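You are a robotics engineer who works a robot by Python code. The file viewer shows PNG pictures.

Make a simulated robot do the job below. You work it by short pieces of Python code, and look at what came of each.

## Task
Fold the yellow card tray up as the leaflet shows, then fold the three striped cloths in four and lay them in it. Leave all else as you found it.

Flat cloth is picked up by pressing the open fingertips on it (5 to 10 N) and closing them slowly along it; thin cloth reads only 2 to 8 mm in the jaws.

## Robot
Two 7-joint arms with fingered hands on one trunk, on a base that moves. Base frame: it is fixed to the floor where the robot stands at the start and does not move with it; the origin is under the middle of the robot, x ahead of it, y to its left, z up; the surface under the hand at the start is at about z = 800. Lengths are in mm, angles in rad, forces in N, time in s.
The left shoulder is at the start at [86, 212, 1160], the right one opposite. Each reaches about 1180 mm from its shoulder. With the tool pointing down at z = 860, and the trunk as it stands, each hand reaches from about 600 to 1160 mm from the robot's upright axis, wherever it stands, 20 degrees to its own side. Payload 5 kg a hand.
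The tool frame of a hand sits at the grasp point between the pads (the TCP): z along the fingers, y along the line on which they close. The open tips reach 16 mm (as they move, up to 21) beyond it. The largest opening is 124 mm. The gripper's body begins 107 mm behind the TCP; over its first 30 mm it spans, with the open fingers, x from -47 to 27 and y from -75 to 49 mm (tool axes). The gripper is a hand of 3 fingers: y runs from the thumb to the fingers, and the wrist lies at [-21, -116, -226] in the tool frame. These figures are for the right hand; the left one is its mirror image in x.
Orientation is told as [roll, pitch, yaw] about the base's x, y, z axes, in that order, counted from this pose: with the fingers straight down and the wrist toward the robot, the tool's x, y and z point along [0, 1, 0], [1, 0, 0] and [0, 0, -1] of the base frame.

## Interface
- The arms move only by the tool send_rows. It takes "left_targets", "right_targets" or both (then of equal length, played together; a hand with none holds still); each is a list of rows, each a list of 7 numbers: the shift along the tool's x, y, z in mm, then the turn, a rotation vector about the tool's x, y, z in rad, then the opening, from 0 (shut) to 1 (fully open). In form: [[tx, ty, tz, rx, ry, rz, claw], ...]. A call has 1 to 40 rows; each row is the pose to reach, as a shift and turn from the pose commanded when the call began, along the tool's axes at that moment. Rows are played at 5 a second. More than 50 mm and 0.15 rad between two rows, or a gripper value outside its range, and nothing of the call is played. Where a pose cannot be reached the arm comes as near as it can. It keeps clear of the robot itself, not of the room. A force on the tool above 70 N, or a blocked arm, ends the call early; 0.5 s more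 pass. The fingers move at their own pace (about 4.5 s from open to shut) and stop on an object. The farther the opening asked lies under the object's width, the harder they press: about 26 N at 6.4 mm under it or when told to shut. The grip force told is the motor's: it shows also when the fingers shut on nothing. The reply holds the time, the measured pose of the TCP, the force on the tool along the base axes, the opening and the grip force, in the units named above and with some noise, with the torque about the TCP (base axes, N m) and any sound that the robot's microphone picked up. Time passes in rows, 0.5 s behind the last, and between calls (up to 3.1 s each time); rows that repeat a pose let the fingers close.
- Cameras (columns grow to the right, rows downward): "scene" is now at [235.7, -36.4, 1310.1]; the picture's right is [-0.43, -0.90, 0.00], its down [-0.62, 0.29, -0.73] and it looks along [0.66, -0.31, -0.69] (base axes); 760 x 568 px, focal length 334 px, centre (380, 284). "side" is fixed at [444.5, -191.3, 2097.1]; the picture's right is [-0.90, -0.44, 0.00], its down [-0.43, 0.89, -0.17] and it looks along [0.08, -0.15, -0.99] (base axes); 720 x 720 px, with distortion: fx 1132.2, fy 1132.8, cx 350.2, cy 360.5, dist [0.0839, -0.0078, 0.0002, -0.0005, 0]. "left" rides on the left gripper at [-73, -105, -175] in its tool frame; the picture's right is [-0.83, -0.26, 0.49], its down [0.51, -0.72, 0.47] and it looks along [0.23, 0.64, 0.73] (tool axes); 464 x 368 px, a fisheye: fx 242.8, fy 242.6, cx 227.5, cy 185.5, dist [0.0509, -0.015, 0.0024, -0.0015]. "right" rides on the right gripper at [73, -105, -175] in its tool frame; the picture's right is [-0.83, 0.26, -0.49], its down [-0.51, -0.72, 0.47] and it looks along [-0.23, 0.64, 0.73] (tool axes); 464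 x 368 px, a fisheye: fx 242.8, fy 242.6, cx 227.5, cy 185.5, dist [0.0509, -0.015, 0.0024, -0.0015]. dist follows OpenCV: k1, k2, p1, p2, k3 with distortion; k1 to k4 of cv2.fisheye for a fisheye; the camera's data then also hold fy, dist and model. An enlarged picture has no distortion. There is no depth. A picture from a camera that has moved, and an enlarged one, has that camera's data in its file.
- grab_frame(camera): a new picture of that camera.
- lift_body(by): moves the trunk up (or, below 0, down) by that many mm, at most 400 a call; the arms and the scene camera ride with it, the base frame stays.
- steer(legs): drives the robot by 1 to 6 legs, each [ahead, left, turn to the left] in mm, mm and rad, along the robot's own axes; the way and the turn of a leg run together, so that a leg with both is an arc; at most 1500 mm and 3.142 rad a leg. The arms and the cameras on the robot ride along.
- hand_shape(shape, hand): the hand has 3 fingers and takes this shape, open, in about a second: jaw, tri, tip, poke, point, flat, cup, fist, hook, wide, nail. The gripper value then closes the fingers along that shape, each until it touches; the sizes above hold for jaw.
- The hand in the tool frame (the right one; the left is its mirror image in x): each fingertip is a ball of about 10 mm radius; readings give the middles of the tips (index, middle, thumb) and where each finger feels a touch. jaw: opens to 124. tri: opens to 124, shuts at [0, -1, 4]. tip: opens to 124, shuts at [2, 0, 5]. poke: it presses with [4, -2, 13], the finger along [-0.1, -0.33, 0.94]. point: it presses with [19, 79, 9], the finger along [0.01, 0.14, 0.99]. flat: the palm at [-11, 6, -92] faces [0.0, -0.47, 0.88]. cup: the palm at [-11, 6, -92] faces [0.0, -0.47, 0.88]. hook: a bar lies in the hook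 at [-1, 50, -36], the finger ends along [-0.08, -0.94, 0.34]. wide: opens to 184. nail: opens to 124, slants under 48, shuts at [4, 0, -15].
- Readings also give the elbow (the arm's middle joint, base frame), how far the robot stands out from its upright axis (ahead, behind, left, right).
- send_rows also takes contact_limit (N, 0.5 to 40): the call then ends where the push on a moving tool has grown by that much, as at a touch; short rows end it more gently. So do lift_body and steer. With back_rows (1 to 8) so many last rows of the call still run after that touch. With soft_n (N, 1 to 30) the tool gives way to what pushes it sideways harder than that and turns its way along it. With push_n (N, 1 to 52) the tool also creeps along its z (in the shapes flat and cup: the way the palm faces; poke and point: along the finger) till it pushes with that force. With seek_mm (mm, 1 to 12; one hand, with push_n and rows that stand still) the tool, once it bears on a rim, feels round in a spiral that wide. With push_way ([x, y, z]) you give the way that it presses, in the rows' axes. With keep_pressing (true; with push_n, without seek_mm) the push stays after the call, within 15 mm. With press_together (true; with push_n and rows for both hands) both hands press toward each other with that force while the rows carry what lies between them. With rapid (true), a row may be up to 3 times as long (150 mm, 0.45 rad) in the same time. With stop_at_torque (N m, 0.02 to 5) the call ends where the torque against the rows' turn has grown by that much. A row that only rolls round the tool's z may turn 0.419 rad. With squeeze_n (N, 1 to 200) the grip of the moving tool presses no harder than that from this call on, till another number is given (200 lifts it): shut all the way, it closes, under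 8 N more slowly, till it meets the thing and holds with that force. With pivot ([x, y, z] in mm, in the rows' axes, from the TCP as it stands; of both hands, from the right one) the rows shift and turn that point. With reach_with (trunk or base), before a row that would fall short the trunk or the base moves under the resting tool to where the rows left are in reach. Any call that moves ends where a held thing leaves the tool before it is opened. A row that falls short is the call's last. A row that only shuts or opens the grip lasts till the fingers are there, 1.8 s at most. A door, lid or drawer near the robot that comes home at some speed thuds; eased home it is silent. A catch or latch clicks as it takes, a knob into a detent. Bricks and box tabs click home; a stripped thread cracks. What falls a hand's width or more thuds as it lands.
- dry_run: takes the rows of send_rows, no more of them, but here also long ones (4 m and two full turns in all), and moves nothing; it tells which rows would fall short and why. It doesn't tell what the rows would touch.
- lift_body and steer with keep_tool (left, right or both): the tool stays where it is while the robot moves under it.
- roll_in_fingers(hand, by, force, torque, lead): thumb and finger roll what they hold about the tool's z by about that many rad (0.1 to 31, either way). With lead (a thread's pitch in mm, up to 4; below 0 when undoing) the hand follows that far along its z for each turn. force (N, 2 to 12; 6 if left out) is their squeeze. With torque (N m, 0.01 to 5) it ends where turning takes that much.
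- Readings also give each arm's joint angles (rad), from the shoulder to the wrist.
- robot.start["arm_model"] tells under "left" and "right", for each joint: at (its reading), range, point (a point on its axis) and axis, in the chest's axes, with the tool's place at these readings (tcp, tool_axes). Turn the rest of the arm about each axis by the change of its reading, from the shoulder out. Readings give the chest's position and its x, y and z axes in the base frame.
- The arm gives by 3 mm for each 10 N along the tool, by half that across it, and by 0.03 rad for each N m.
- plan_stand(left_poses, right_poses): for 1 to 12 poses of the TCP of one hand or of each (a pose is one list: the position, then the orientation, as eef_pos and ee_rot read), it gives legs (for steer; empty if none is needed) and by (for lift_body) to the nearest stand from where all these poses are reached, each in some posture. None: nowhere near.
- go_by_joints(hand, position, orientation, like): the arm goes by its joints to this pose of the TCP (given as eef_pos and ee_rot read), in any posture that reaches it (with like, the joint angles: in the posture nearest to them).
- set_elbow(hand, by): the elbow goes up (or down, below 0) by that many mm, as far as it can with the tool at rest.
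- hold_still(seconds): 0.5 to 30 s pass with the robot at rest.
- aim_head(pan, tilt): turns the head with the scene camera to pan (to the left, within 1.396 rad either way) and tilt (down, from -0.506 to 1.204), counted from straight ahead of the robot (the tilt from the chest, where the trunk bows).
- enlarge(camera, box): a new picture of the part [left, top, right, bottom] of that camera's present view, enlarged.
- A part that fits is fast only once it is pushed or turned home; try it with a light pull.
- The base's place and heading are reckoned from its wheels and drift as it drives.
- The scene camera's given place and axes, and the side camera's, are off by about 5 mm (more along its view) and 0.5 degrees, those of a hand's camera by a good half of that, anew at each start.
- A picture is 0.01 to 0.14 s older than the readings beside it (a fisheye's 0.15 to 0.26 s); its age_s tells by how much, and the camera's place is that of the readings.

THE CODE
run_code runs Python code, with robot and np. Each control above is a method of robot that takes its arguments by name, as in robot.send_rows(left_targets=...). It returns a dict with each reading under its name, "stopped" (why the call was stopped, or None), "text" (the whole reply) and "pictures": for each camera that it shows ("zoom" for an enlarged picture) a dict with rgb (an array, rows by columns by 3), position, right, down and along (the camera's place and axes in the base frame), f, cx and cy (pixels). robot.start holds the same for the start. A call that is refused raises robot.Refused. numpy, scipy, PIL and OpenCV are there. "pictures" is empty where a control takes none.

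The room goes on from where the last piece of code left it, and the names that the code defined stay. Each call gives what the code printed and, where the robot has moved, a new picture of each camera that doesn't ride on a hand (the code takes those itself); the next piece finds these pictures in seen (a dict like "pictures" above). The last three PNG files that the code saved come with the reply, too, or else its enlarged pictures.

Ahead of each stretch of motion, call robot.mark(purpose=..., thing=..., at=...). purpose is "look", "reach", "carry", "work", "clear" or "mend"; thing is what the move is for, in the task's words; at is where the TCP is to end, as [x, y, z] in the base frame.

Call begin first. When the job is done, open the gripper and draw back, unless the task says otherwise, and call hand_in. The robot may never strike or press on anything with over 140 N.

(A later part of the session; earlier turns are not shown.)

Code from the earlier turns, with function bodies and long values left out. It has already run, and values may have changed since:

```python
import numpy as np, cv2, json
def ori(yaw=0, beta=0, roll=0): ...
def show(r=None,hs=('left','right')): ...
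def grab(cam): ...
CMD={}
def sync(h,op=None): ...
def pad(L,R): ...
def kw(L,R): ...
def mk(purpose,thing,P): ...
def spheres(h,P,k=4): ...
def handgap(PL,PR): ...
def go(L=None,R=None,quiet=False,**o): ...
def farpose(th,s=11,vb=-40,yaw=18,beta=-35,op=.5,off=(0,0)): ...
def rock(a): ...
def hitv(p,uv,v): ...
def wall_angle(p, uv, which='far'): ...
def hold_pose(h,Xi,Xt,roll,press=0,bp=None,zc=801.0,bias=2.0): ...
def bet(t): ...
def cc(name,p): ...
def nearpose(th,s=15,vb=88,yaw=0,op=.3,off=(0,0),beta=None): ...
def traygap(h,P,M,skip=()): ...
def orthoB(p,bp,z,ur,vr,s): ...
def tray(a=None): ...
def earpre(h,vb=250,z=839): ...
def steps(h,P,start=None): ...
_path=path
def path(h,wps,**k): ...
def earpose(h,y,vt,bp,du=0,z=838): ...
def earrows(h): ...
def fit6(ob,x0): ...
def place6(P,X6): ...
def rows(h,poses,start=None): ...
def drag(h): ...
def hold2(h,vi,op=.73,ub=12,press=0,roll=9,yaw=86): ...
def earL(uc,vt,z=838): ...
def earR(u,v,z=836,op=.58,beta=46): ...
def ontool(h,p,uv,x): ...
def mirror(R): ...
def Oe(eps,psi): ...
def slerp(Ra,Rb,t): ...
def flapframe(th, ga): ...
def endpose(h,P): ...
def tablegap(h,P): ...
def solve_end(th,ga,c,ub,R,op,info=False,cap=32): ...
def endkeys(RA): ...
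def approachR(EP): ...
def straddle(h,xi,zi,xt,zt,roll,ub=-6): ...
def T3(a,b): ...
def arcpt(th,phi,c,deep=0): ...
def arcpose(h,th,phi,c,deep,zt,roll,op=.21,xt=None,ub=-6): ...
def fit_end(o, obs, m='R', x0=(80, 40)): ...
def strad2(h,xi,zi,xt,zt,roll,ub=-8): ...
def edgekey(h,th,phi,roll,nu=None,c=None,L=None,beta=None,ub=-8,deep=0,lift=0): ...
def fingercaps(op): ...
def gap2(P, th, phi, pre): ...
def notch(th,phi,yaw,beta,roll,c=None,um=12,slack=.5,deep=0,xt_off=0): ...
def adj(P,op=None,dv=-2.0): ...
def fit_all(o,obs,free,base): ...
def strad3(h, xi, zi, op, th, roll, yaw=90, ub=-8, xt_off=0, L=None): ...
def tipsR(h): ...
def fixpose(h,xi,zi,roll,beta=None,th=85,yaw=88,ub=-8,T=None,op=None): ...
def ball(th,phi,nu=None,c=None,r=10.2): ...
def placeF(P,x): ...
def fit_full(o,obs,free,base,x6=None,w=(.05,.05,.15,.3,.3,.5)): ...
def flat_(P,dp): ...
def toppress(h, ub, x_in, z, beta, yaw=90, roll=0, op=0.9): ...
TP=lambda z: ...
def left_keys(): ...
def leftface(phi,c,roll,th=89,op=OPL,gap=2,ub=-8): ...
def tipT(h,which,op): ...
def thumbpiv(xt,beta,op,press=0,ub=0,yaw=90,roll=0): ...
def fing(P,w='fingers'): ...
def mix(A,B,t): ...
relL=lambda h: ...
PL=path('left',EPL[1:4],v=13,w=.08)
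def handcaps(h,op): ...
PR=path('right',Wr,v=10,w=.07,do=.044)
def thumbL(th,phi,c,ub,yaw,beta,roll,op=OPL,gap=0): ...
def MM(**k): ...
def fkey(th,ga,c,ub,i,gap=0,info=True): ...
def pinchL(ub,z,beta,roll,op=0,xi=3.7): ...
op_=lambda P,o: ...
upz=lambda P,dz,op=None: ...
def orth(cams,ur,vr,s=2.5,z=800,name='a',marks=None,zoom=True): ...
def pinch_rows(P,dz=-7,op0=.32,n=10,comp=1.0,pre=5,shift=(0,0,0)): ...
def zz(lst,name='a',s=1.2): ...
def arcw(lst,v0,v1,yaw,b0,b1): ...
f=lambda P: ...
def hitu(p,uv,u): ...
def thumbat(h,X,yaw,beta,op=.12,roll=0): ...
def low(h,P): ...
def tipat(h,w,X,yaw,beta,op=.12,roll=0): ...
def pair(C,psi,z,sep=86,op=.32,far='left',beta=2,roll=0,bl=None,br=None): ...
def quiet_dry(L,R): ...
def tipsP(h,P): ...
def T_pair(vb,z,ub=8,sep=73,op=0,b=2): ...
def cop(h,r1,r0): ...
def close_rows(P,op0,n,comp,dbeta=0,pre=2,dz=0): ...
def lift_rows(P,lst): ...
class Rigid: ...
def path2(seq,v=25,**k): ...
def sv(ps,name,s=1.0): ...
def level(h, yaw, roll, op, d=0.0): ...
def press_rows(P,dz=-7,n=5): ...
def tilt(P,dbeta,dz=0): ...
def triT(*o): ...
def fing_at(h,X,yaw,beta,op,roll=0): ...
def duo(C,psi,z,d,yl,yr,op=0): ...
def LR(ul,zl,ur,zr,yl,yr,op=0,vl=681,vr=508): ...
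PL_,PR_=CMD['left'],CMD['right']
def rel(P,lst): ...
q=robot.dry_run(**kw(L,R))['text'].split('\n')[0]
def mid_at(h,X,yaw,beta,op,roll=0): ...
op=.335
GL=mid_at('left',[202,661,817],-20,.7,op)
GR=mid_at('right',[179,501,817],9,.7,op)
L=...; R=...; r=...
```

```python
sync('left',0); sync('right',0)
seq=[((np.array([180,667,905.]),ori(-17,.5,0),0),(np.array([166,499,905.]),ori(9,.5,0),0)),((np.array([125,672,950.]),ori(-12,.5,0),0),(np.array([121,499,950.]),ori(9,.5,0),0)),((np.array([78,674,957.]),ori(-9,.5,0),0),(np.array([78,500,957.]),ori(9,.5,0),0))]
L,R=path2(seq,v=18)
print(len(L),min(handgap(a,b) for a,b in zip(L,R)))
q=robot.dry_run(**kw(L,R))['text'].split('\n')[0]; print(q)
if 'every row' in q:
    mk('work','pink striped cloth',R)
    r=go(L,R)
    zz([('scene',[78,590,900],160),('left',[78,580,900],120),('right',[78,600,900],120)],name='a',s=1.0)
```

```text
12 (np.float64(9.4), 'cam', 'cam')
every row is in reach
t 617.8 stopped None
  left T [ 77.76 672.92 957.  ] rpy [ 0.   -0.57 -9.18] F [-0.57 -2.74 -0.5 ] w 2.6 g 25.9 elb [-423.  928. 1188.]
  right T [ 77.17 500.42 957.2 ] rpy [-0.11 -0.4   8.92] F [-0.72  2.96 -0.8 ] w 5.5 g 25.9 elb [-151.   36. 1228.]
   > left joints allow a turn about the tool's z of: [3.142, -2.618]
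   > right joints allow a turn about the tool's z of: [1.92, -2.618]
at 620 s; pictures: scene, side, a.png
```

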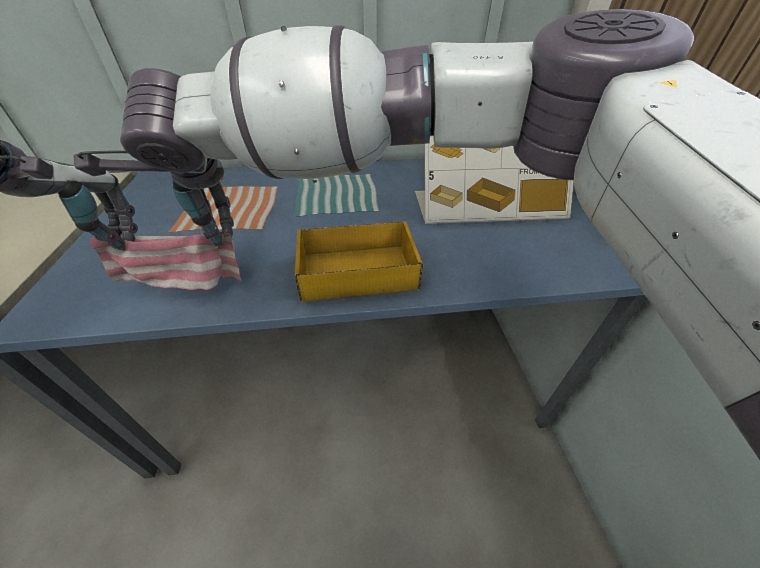

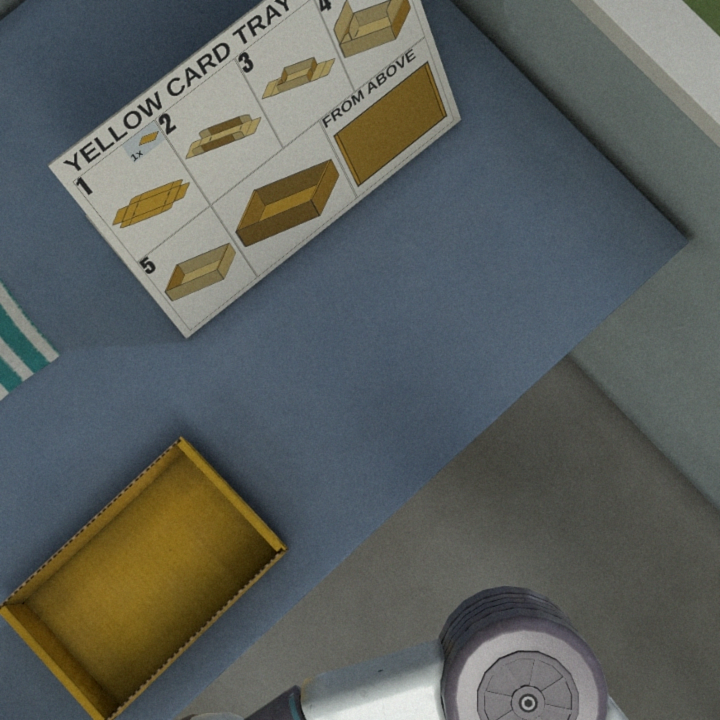

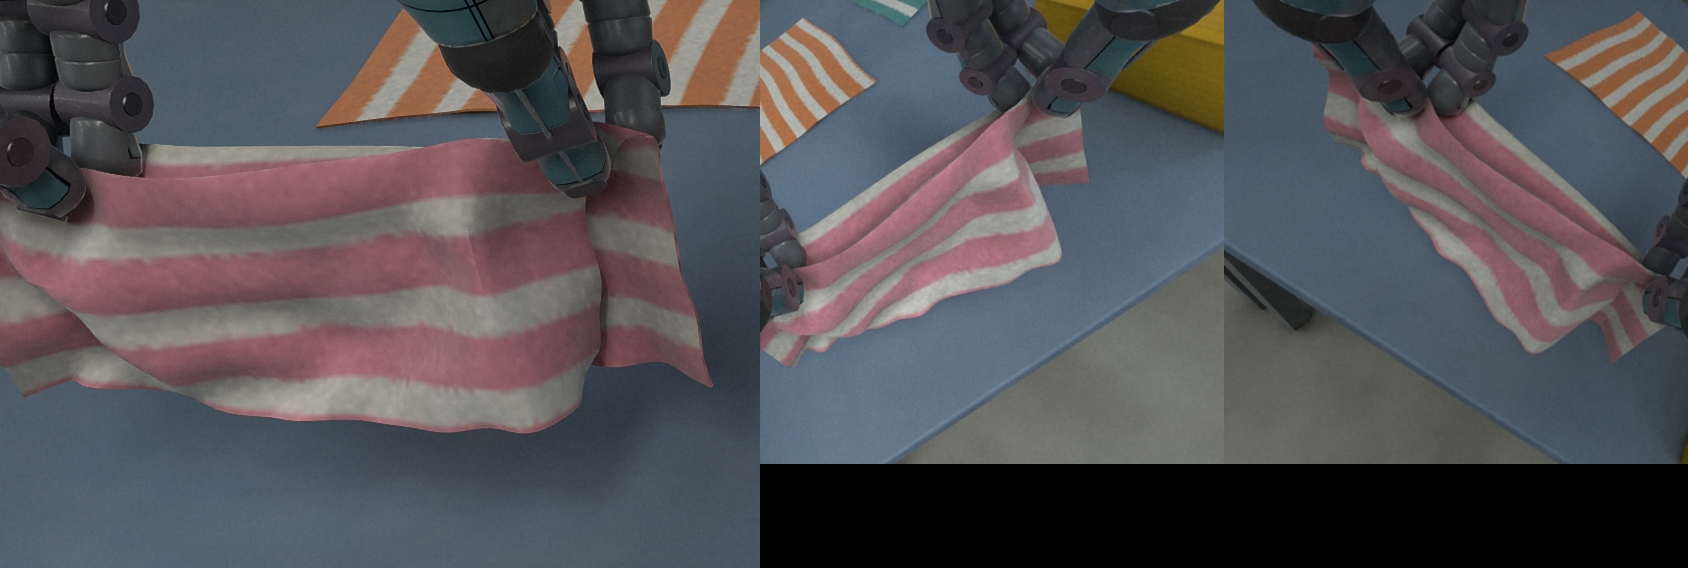

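```python
PL_=(CMD['left'][0]+[0,-1.5,0],CMD['left'][1],0); PR_=(CMD['right'][0]+[0,1.5,0],CMD['right'][1],0)
offs=[(40,10),(10,22),(-40,10),(10,22),(45,10),(5,15),(-20,5),(0,0),(0,0),(0,0)]
L=[(PL_[0]+[a,0,z],PL_[1],0) for a,z in offs]; R=[(PR_[0]+[a,0,z],PR_[1],0) for a,z in offs]
mk('mend','pink striped cloth',R)
r=go(L,R,rapid=True)
zz([('scene',[78,590,900],170),('left',[78,580,900],120),('right',[78,600,900],120)],name='a',s=1.0)
```

```text
t 622.7 stopped None
  left T [ 77.9  671.57 956.1 ] rpy [ 0.   -0.4  -9.18] F [-0.22 -0.75 -0.2 ] w 2.6 g 26.0 elb [-422.  927. 1189.]
  right T [ 77.49 501.97 957.2 ] rpy [-0.29 -0.4   8.92] F [-0.77  0.54 -0.8 ] w 5.5 g 25.9 elb [-150.   39. 1230.]
   > left_mean force: [-0.45, -0.86, -0.31]
   > right_mean force: [-0.23, 0.87, -0.69]
   > left joints allow a turn about the tool's z of: [3.142, -2.618]
   > right joints allow a turn about the tool's z of: [1.92, -2.618]
at 624 s; pictures: scene, side, a.png
```

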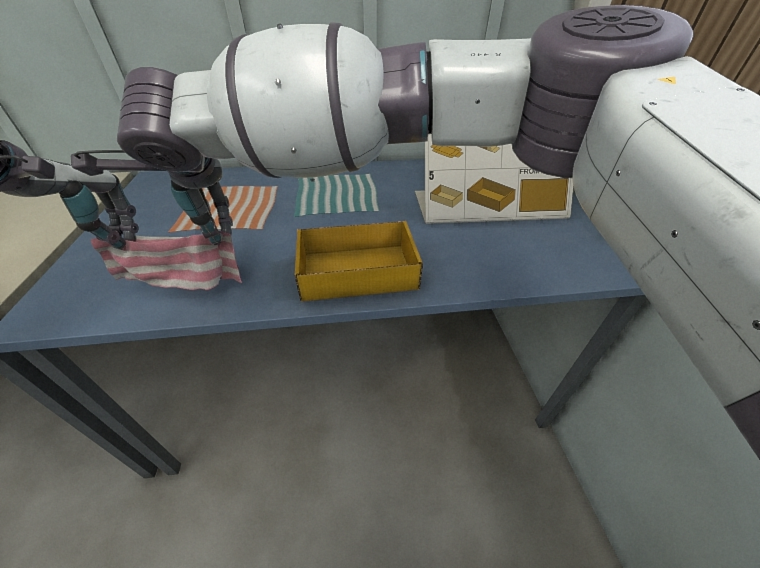

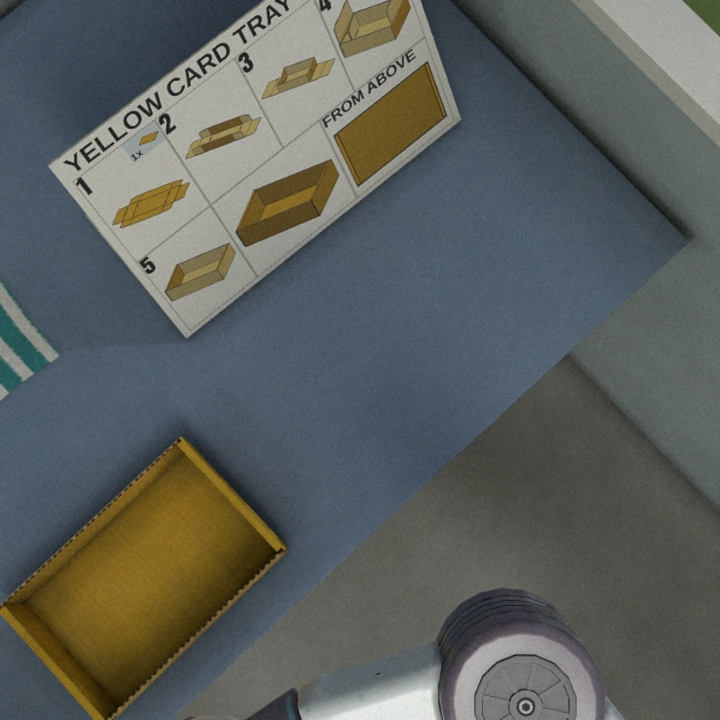

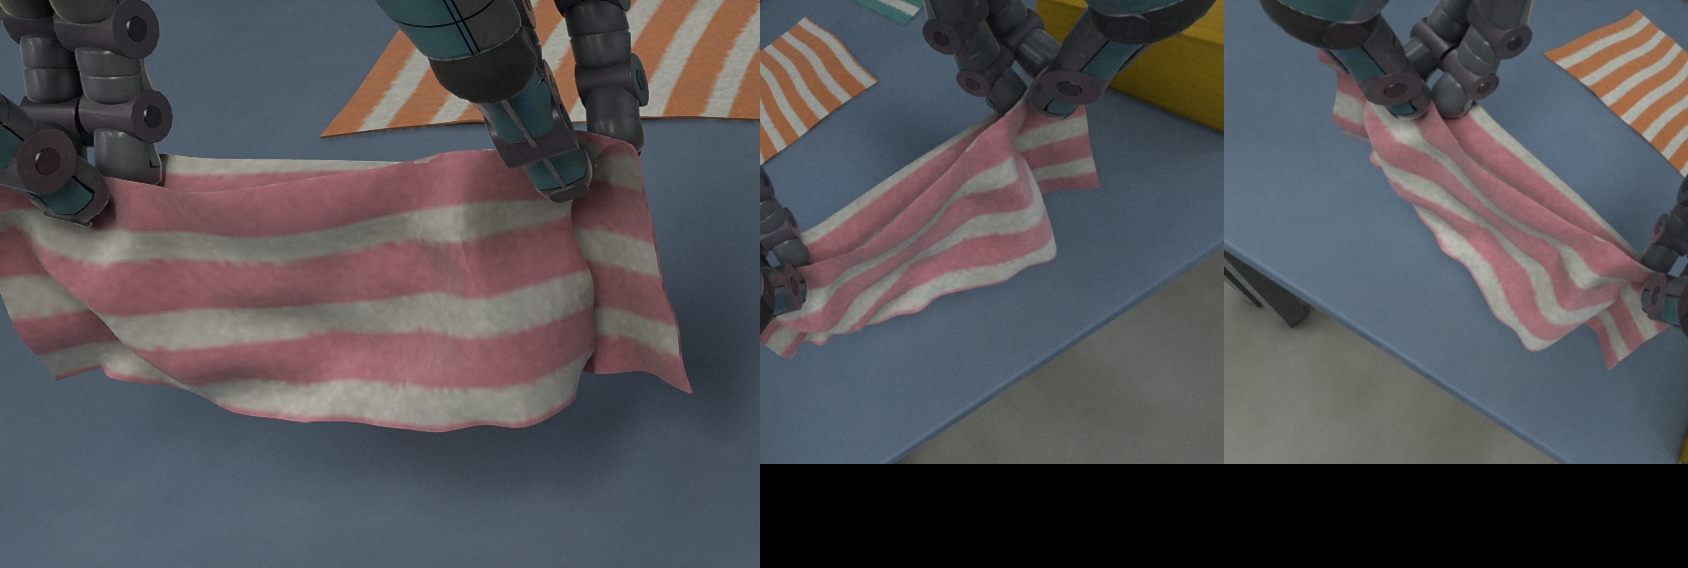

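```python
def fold_seq(lst,vl,vr,yl,yr,op=0): return [((np.array([u,vl,z],float),ori(yl,.5,0),op),(np.array([u,vr,z],float),ori(yr,.5,0),op)) for u,z in lst]
seq=fold_seq([(84,932),(102,905),(140,868),(182,834),(204,822)],672.5,501.5,-9,9)
L,R=path2(seq,v=16)
q=robot.dry_run(**kw(L,R))['text'].split('\n')[0]; print(len(L),q)
if 'every row' in q:
    mk('work','pink striped cloth',R)
    r=go(L,R)
    orth(['scene','left','right'],(50,260),(450,750),s=2,z=802,name='b')
    zz([('scene',[140,590,805],150),('left',[140,580,805],120),('right',[140,600,805],120)],name='a',s=1.0)
```

```text
14 every row is in reach
t 627.5 stopped None
  left T [203.6  672.09 822.  ] rpy [ 0.11 -0.52 -9.07] F [-0.51 -1.09  0.  ] w 2.6 g 26.1 elb [-314.  860. 1148.]
  right T [203.54 501.66 822.3 ] rpy [-0.4  -0.4   9.04] F [-0.85  0.72 -0.8 ] w 5.5 g 25.9 elb [-145.   98. 1135.]
   > left joints allow a turn about the tool's z of: [1.571, -1.745]
   > right joints allow a turn about the tool's z of: [1.047, -1.396]
at 628 s; pictures: scene, side, b.png, a.png
```

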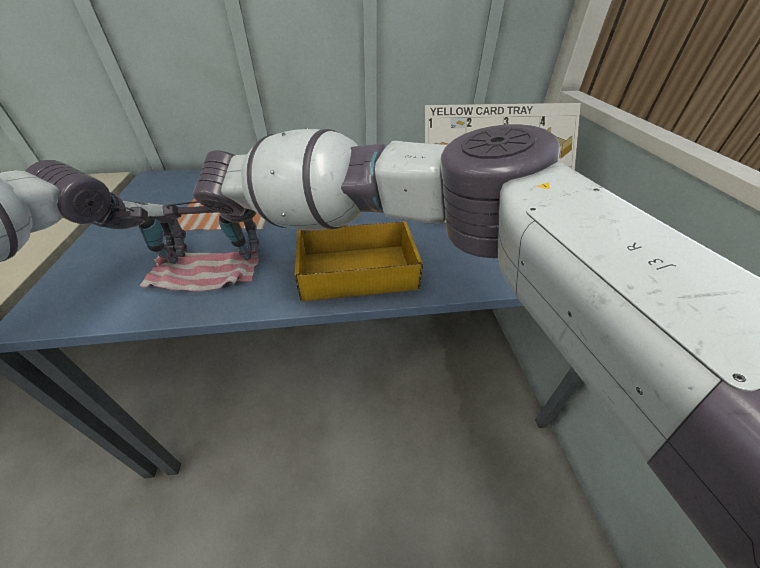

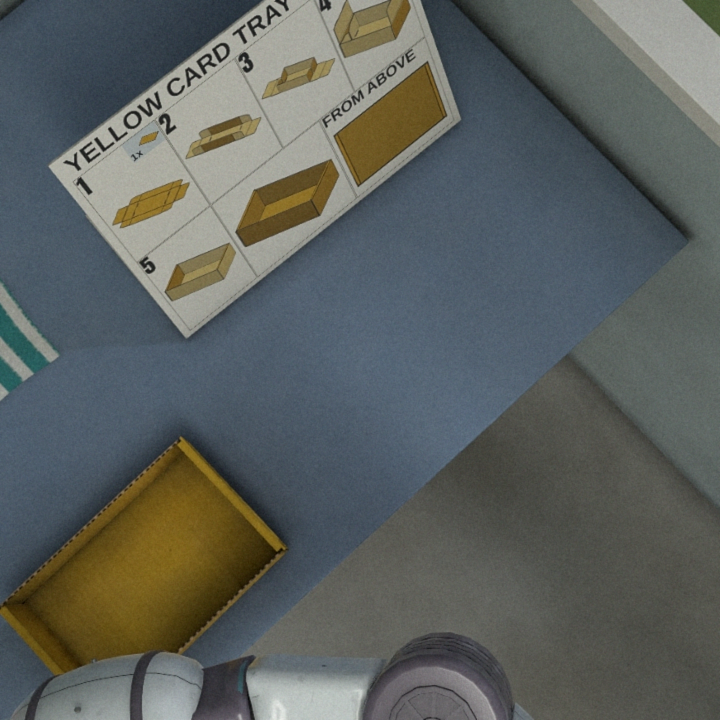

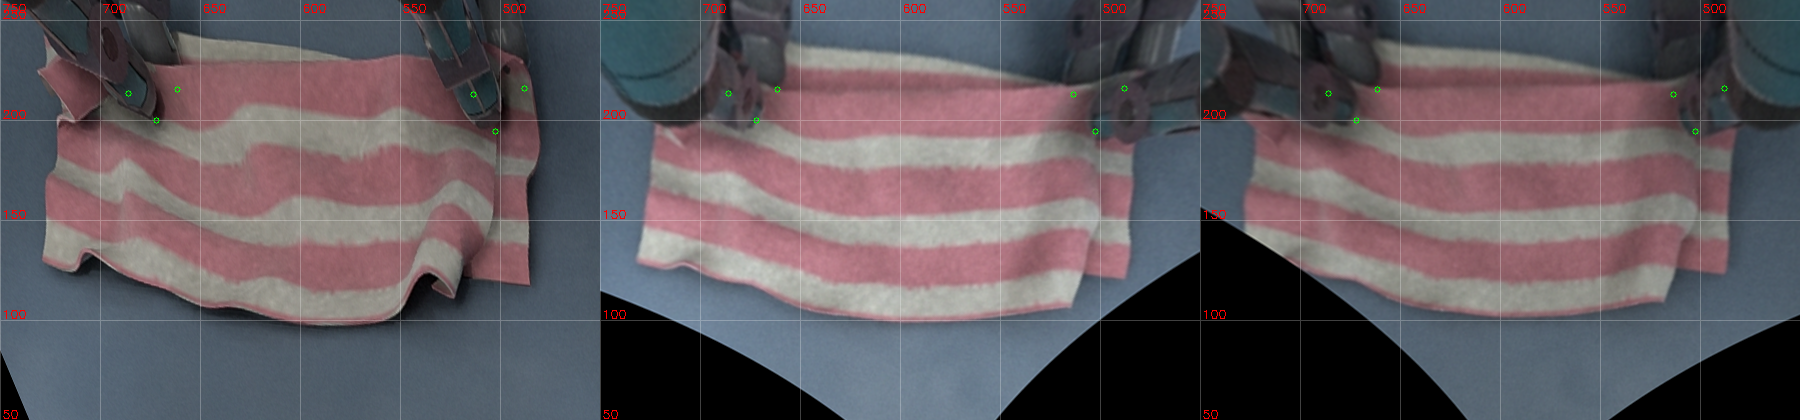

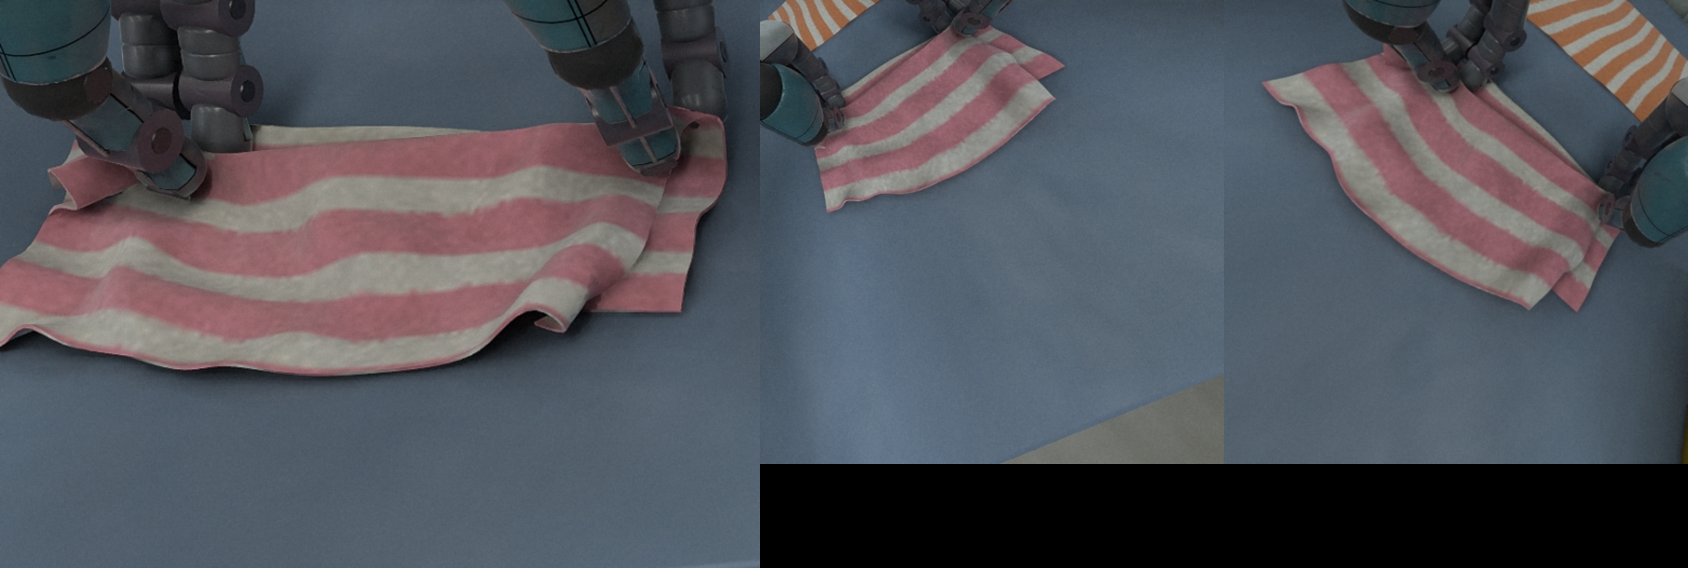

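```python
PL_,PR_=CMD['left'],CMD['right']
lst=[(4,0,.1),(11,1,.18),(18,2,.26),(23,7,.33),(24,20,.38),(20,40,.42)]
L=rel(PL_,lst); R=rel(PR_,lst)
L+=path('left',[(np.array([225,660,890.]),ori(-40,.6,0),.45)],n=5,start=L[-1]); R+=path('right',[(np.array([185,510,890.]),ori(40,.6,0),.45)],n=5,start=R[-1])
print(len(L),len(R),min(handgap(a,b) for a,b in zip(*pad(L,R))))
q=robot.dry_run(**kw(L,R))['text'].split('\n')[0]; print(q)
if 'every row' in q:
    mk('clear','pink striped cloth',R)
    r=go(L,R)
    orth(['scene','left','right'],(50,280),(450,750),s=2,z=802,name='b')
    zz([('scene',[170,600,805],150),('left',[170,600,805],130),('right',[170,620,805],130)],name='a',s=1.0)
```

```text
12 12 (np.float64(-1.1), 'cam', 'cam')
every row is in reach
t 630.4 stopped None
  left T [224.99 659.69 890.  ] rpy [ -0.11  -0.8  -39.89] F [-0.39  0.16 -0.2 ] w 51.9 g 0.1 elb [-287.  835. 1139.]
  right T [184.08 511.08 889.7 ] rpy [-0.11 -0.4  40.15] F [-0.72 -0.09 -0.7 ] w 52.8 g 0.1 elb [-144.   56. 1149.]
   > left joints allow a turn about the tool's z of: [0.873, -2.967]
   > right joints allow a turn about the tool's z of: [1.745, -1.047]
at 630 s; pictures: scene, side, b.png, a.png
```

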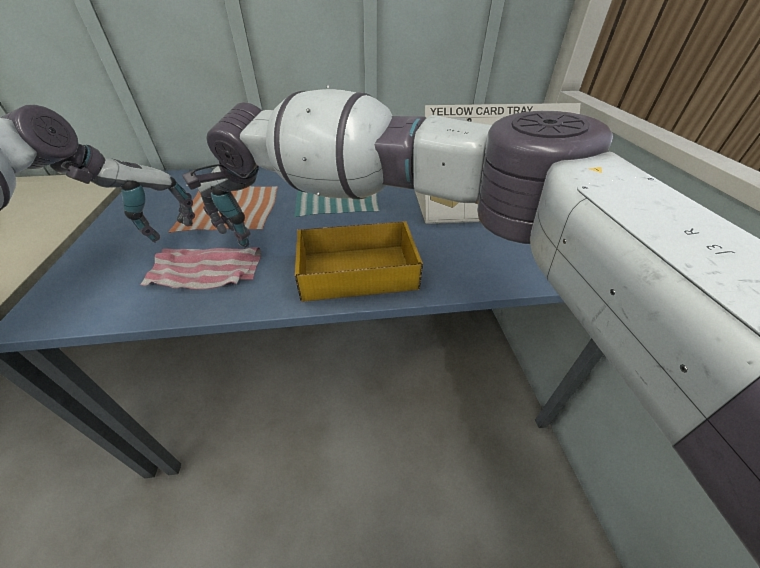

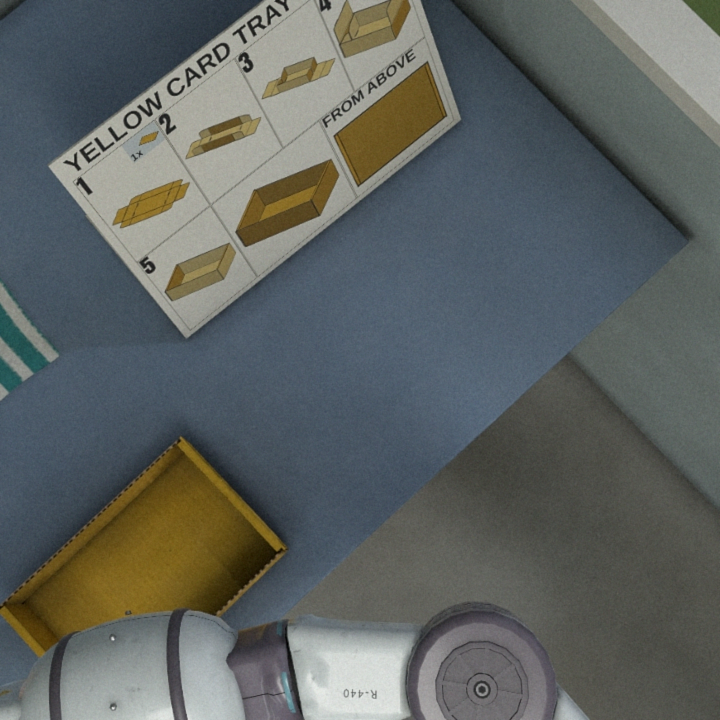

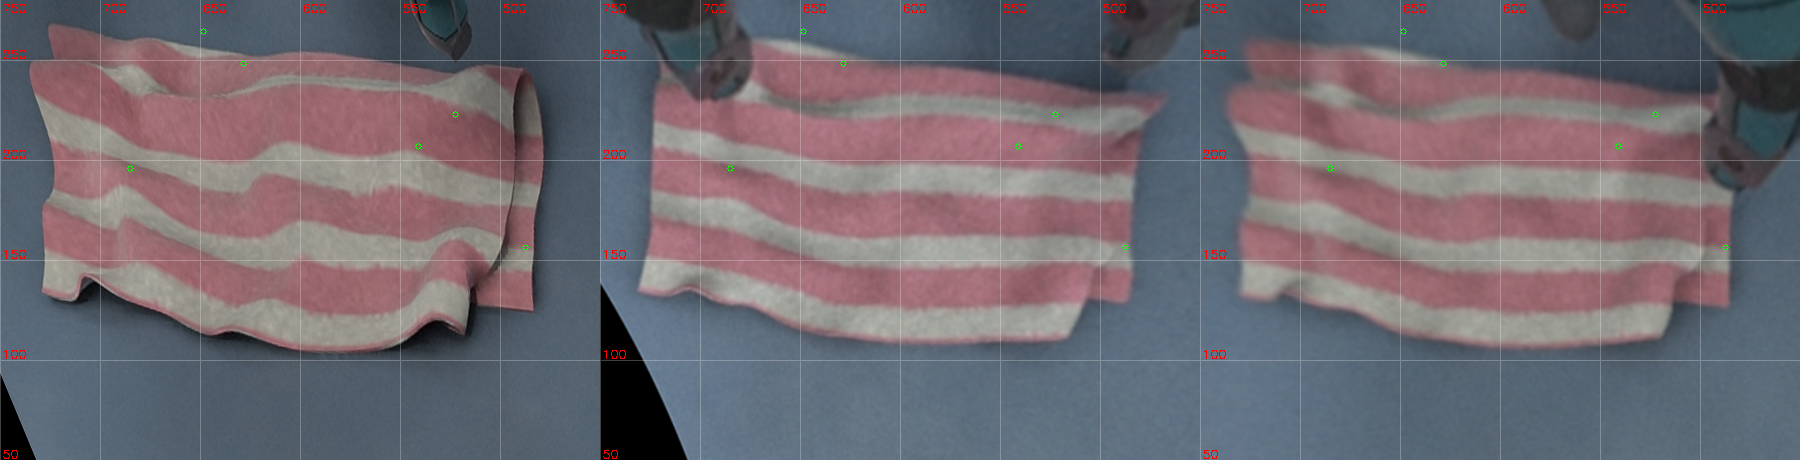

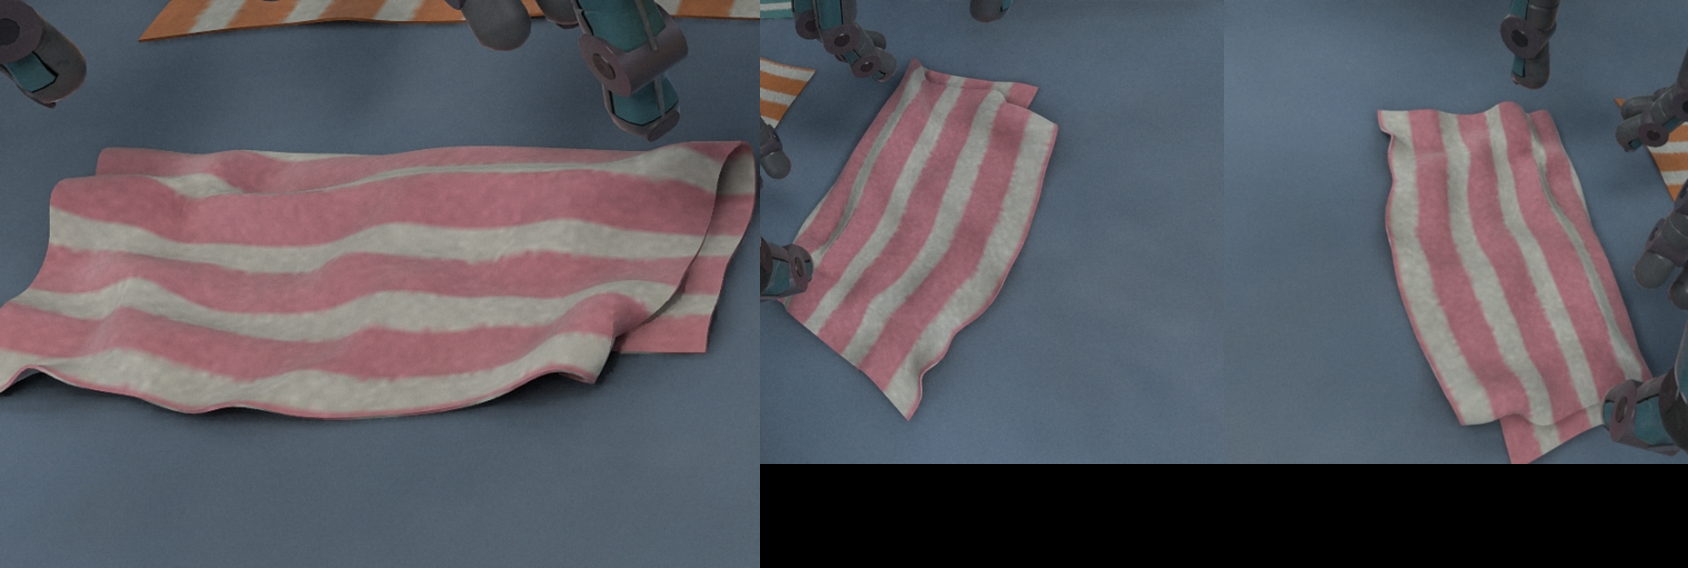

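```python
import inspect
sv([grab('scene'),grab('side')],'a',1.0)
r=orth(['side','scene'],(0,400),(430,800),s=2.0,z=800,name='b')
```

```text
[(568, 760, 3), (720, 720, 3)]
at 630 s; pictures: a.png, b.png
```

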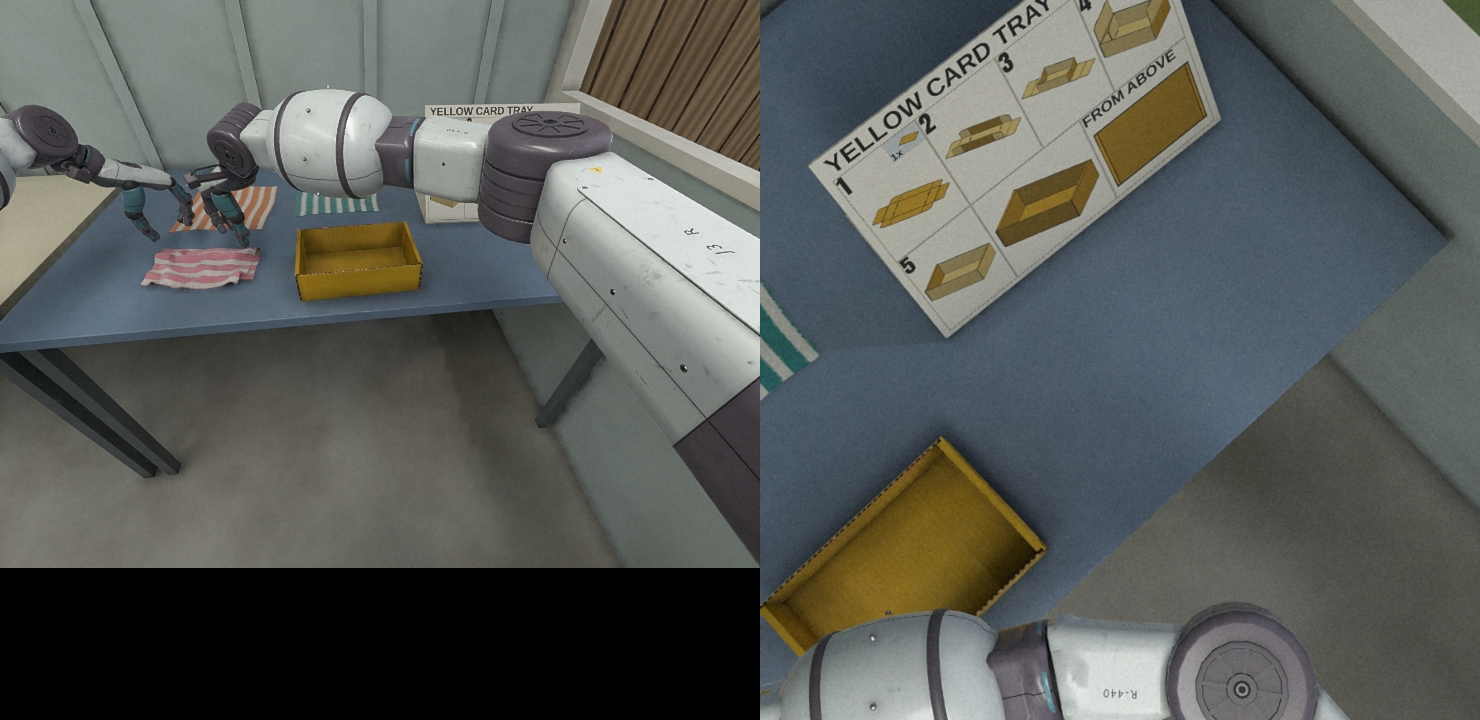

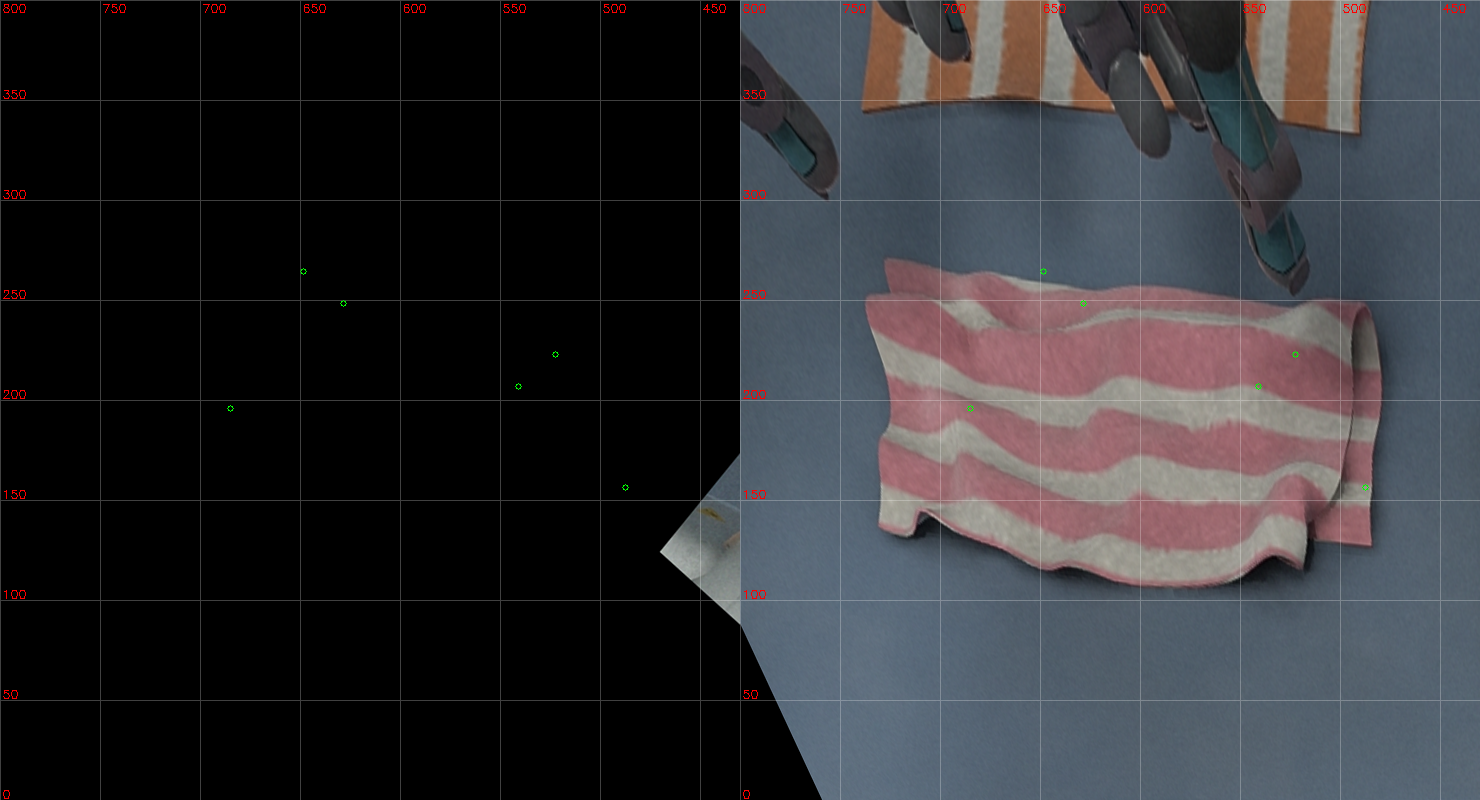

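```python
zz([('scene',[180,606,805],150),('left',[180,606,805],150),('right',[180,606,805],150)],'a',1.0)
sv([grab('left'),grab('right')],'b',1.6)
```

```text
[(589, 742, 3), (589, 742, 3)]
at 630 s; pictures: a.png, b.png
```

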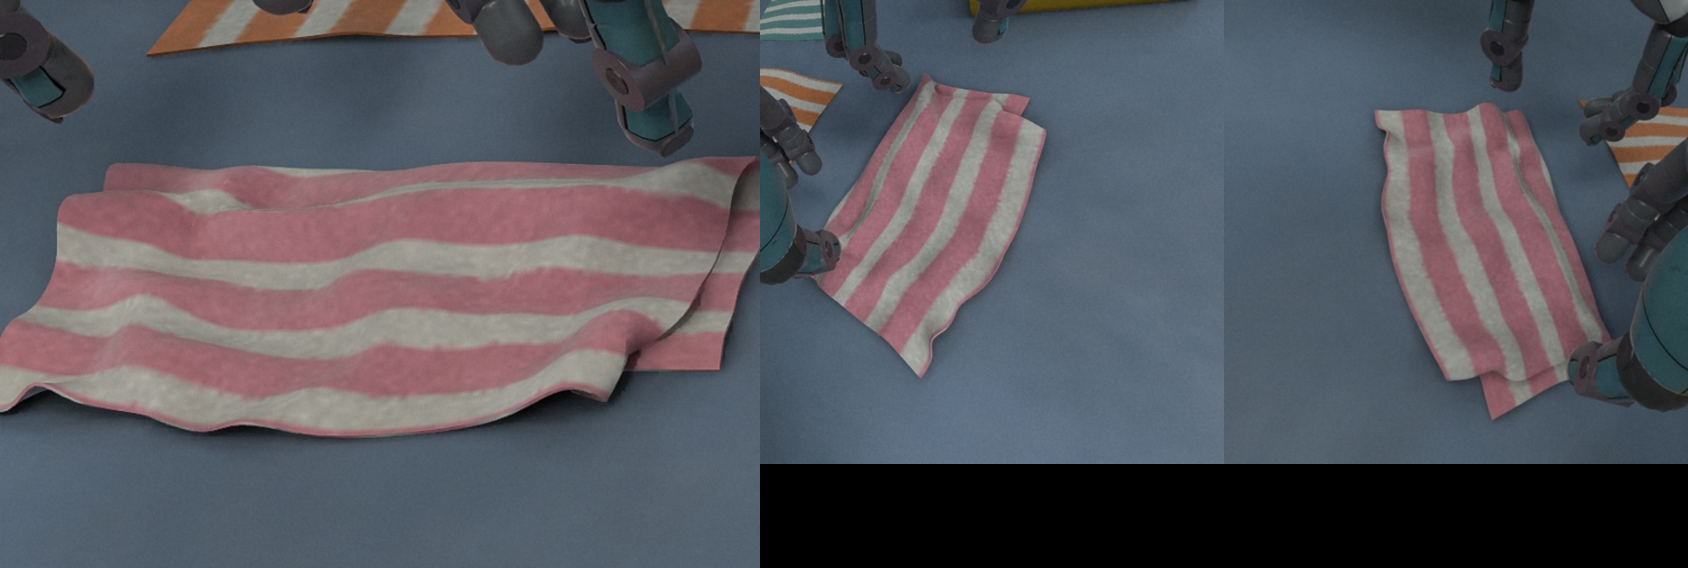

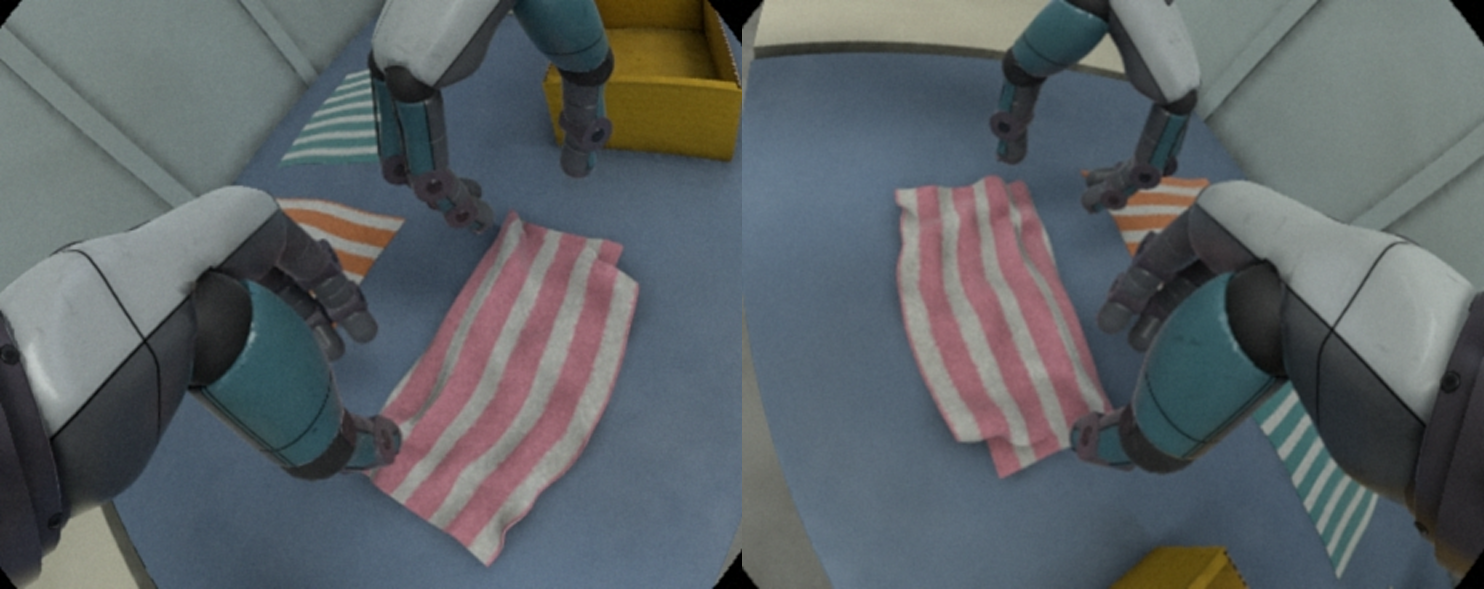

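```python
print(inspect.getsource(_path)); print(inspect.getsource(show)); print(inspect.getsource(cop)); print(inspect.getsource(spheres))
PL,PR=pair((187,611),-3,819,sep=70,op=.42,roll=1.8,beta=.7)
print(PL[0],tipsP('left',PL)); print(PR[0],tipsP('right',PR)); print(handgap(PL,PR))
seq=[((np.array([226,650,882.]),ori(-62,.6,-1),.44),(np.array([160,535,882.]),ori(60,.6,-1),.44)),
     ((np.array([223,625,862.]),ori(-86,.7,-1.8),.42),(np.array([149,585,862.]),ori(82,.7,-1.8),.42)),
     (upz(PL,18),upz(PR,18))]
L,R=path2(seq,v=22)
print(len(L),[handgap(a,b) for a,b in zip(L,R)])
print(quiet_dry(L,R))
```

```text
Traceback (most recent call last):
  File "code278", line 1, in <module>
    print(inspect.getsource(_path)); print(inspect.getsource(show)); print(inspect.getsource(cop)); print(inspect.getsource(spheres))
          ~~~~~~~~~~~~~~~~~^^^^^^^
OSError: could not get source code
at 630 s; pictures: none, as the robot has not moved
```

```python
PL,PR=pair((187,611),-3,819,sep=70,op=.42,roll=1.8,beta=.7)
print(PL[0],tipsP('left',PL)); print(PR[0],tipsP('right',PR)); print(handgap(PL,PR))
seq=[((np.array([226,650,882.]),ori(-62,.6,-1),.44),(np.array([160,535,882.]),ori(60,.6,-1),.44)),
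     ((np.array([223,625,862.]),ori(-86,.7,-1.8),.42),(np.array([149,585,862.]),ori(82,.7,-1.8),.42)),
     (upz(PL,18),upz(PR,18))]
L,R=path2(seq,v=22)
print(len(L),[handgap(a,b) for a,b in zip(L,R)])
print(quiet_dry(L,R))
```

```text
[218.96 609.33 819.  ] [array([208.2, 574.2, 814.4]), array([232.4, 572.5, 813.7]), array([220.7, 645.8, 814.5])]
[149.05 612.99 819.  ] [array([142.4, 649.1, 813.9]), array([166.6, 648.2, 814.7]), array([147.3, 576.5, 814.5])]
(np.float64(15.0), 'palm', 'palm')
11 [(np.float64(54.6), 'index0', 'middle0'), (np.float64(44.4), 'index0', 'middle0'), (np.float64(31.6), 'index0', 'middle0'), (np.float64(20.9), 'index0', 'middle0'), (np.float64(14.8), 'index0', 'middle0'), (np.float64(16.6), 'index0', 'middle0'), (np.float64(22.1), 'index0', 'middle0'), (np.float64(18.6), 'palm', 'palm'), (np.float64(13.5), 'palm', 'palm'), (np.float64(16.6), 'palm', 'palm'), (np.float64(15.0), 'palm', 'palm')]
every row is in reach
at 630 s; pictures: scene, side
```

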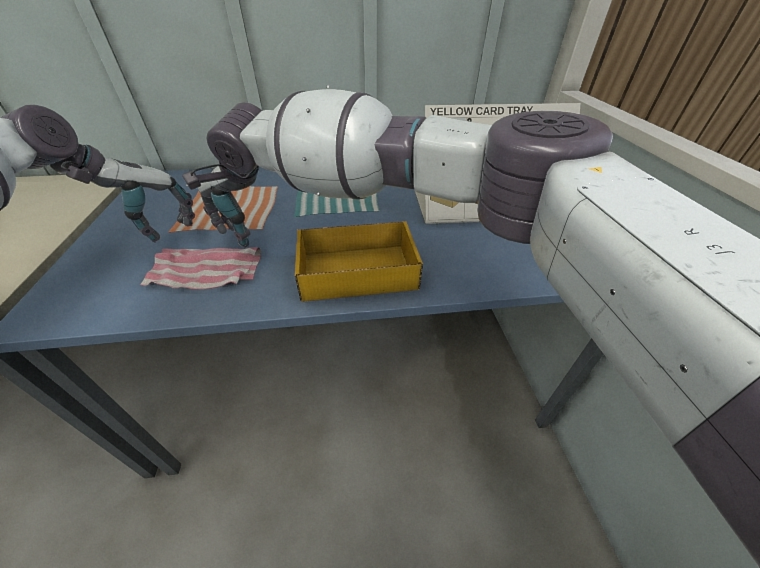

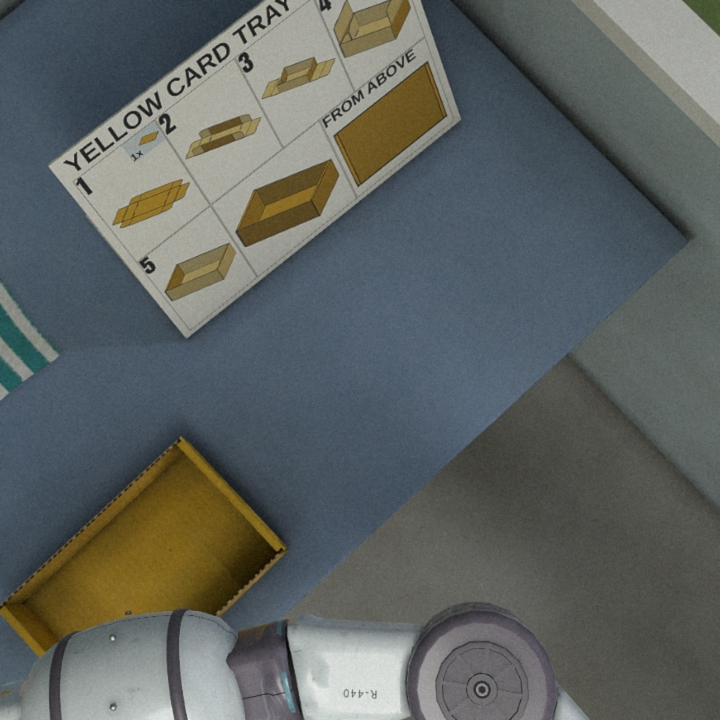

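```python
mk('reach','pink striped cloth',PL[0])
r=go(L,R)
orth(['scene','left','right'],(60,300),(460,760),s=1.9,z=806,name='a')
zz([('scene',[180,606,805],150),('left',[180,640,805],110),('right',[180,580,805],110)],'b',1.0)
```

```text
t 633.3 stopped None
  left T [218.25 608.53 836.7 ] rpy [ -1.72  -0.92 -92.95] F [-0.33 -0.25 -0.2 ] w 51.9 g 0.1 elb [-186.  680. 1100.]
  right T [148.66 612.84 836.5 ] rpy [-1.78 -0.57 87.13] F [-0.83 -0.35 -0.3 ] w 52.2 g 0.1 elb [-165.  191. 1081.]
   > left joints allow a turn about the tool's z of: [0.0, -1.571]
   > right joints allow a turn about the tool's z of: [1.222, -0.175]
at 633 s; pictures: scene, side, a.png, b.png
```

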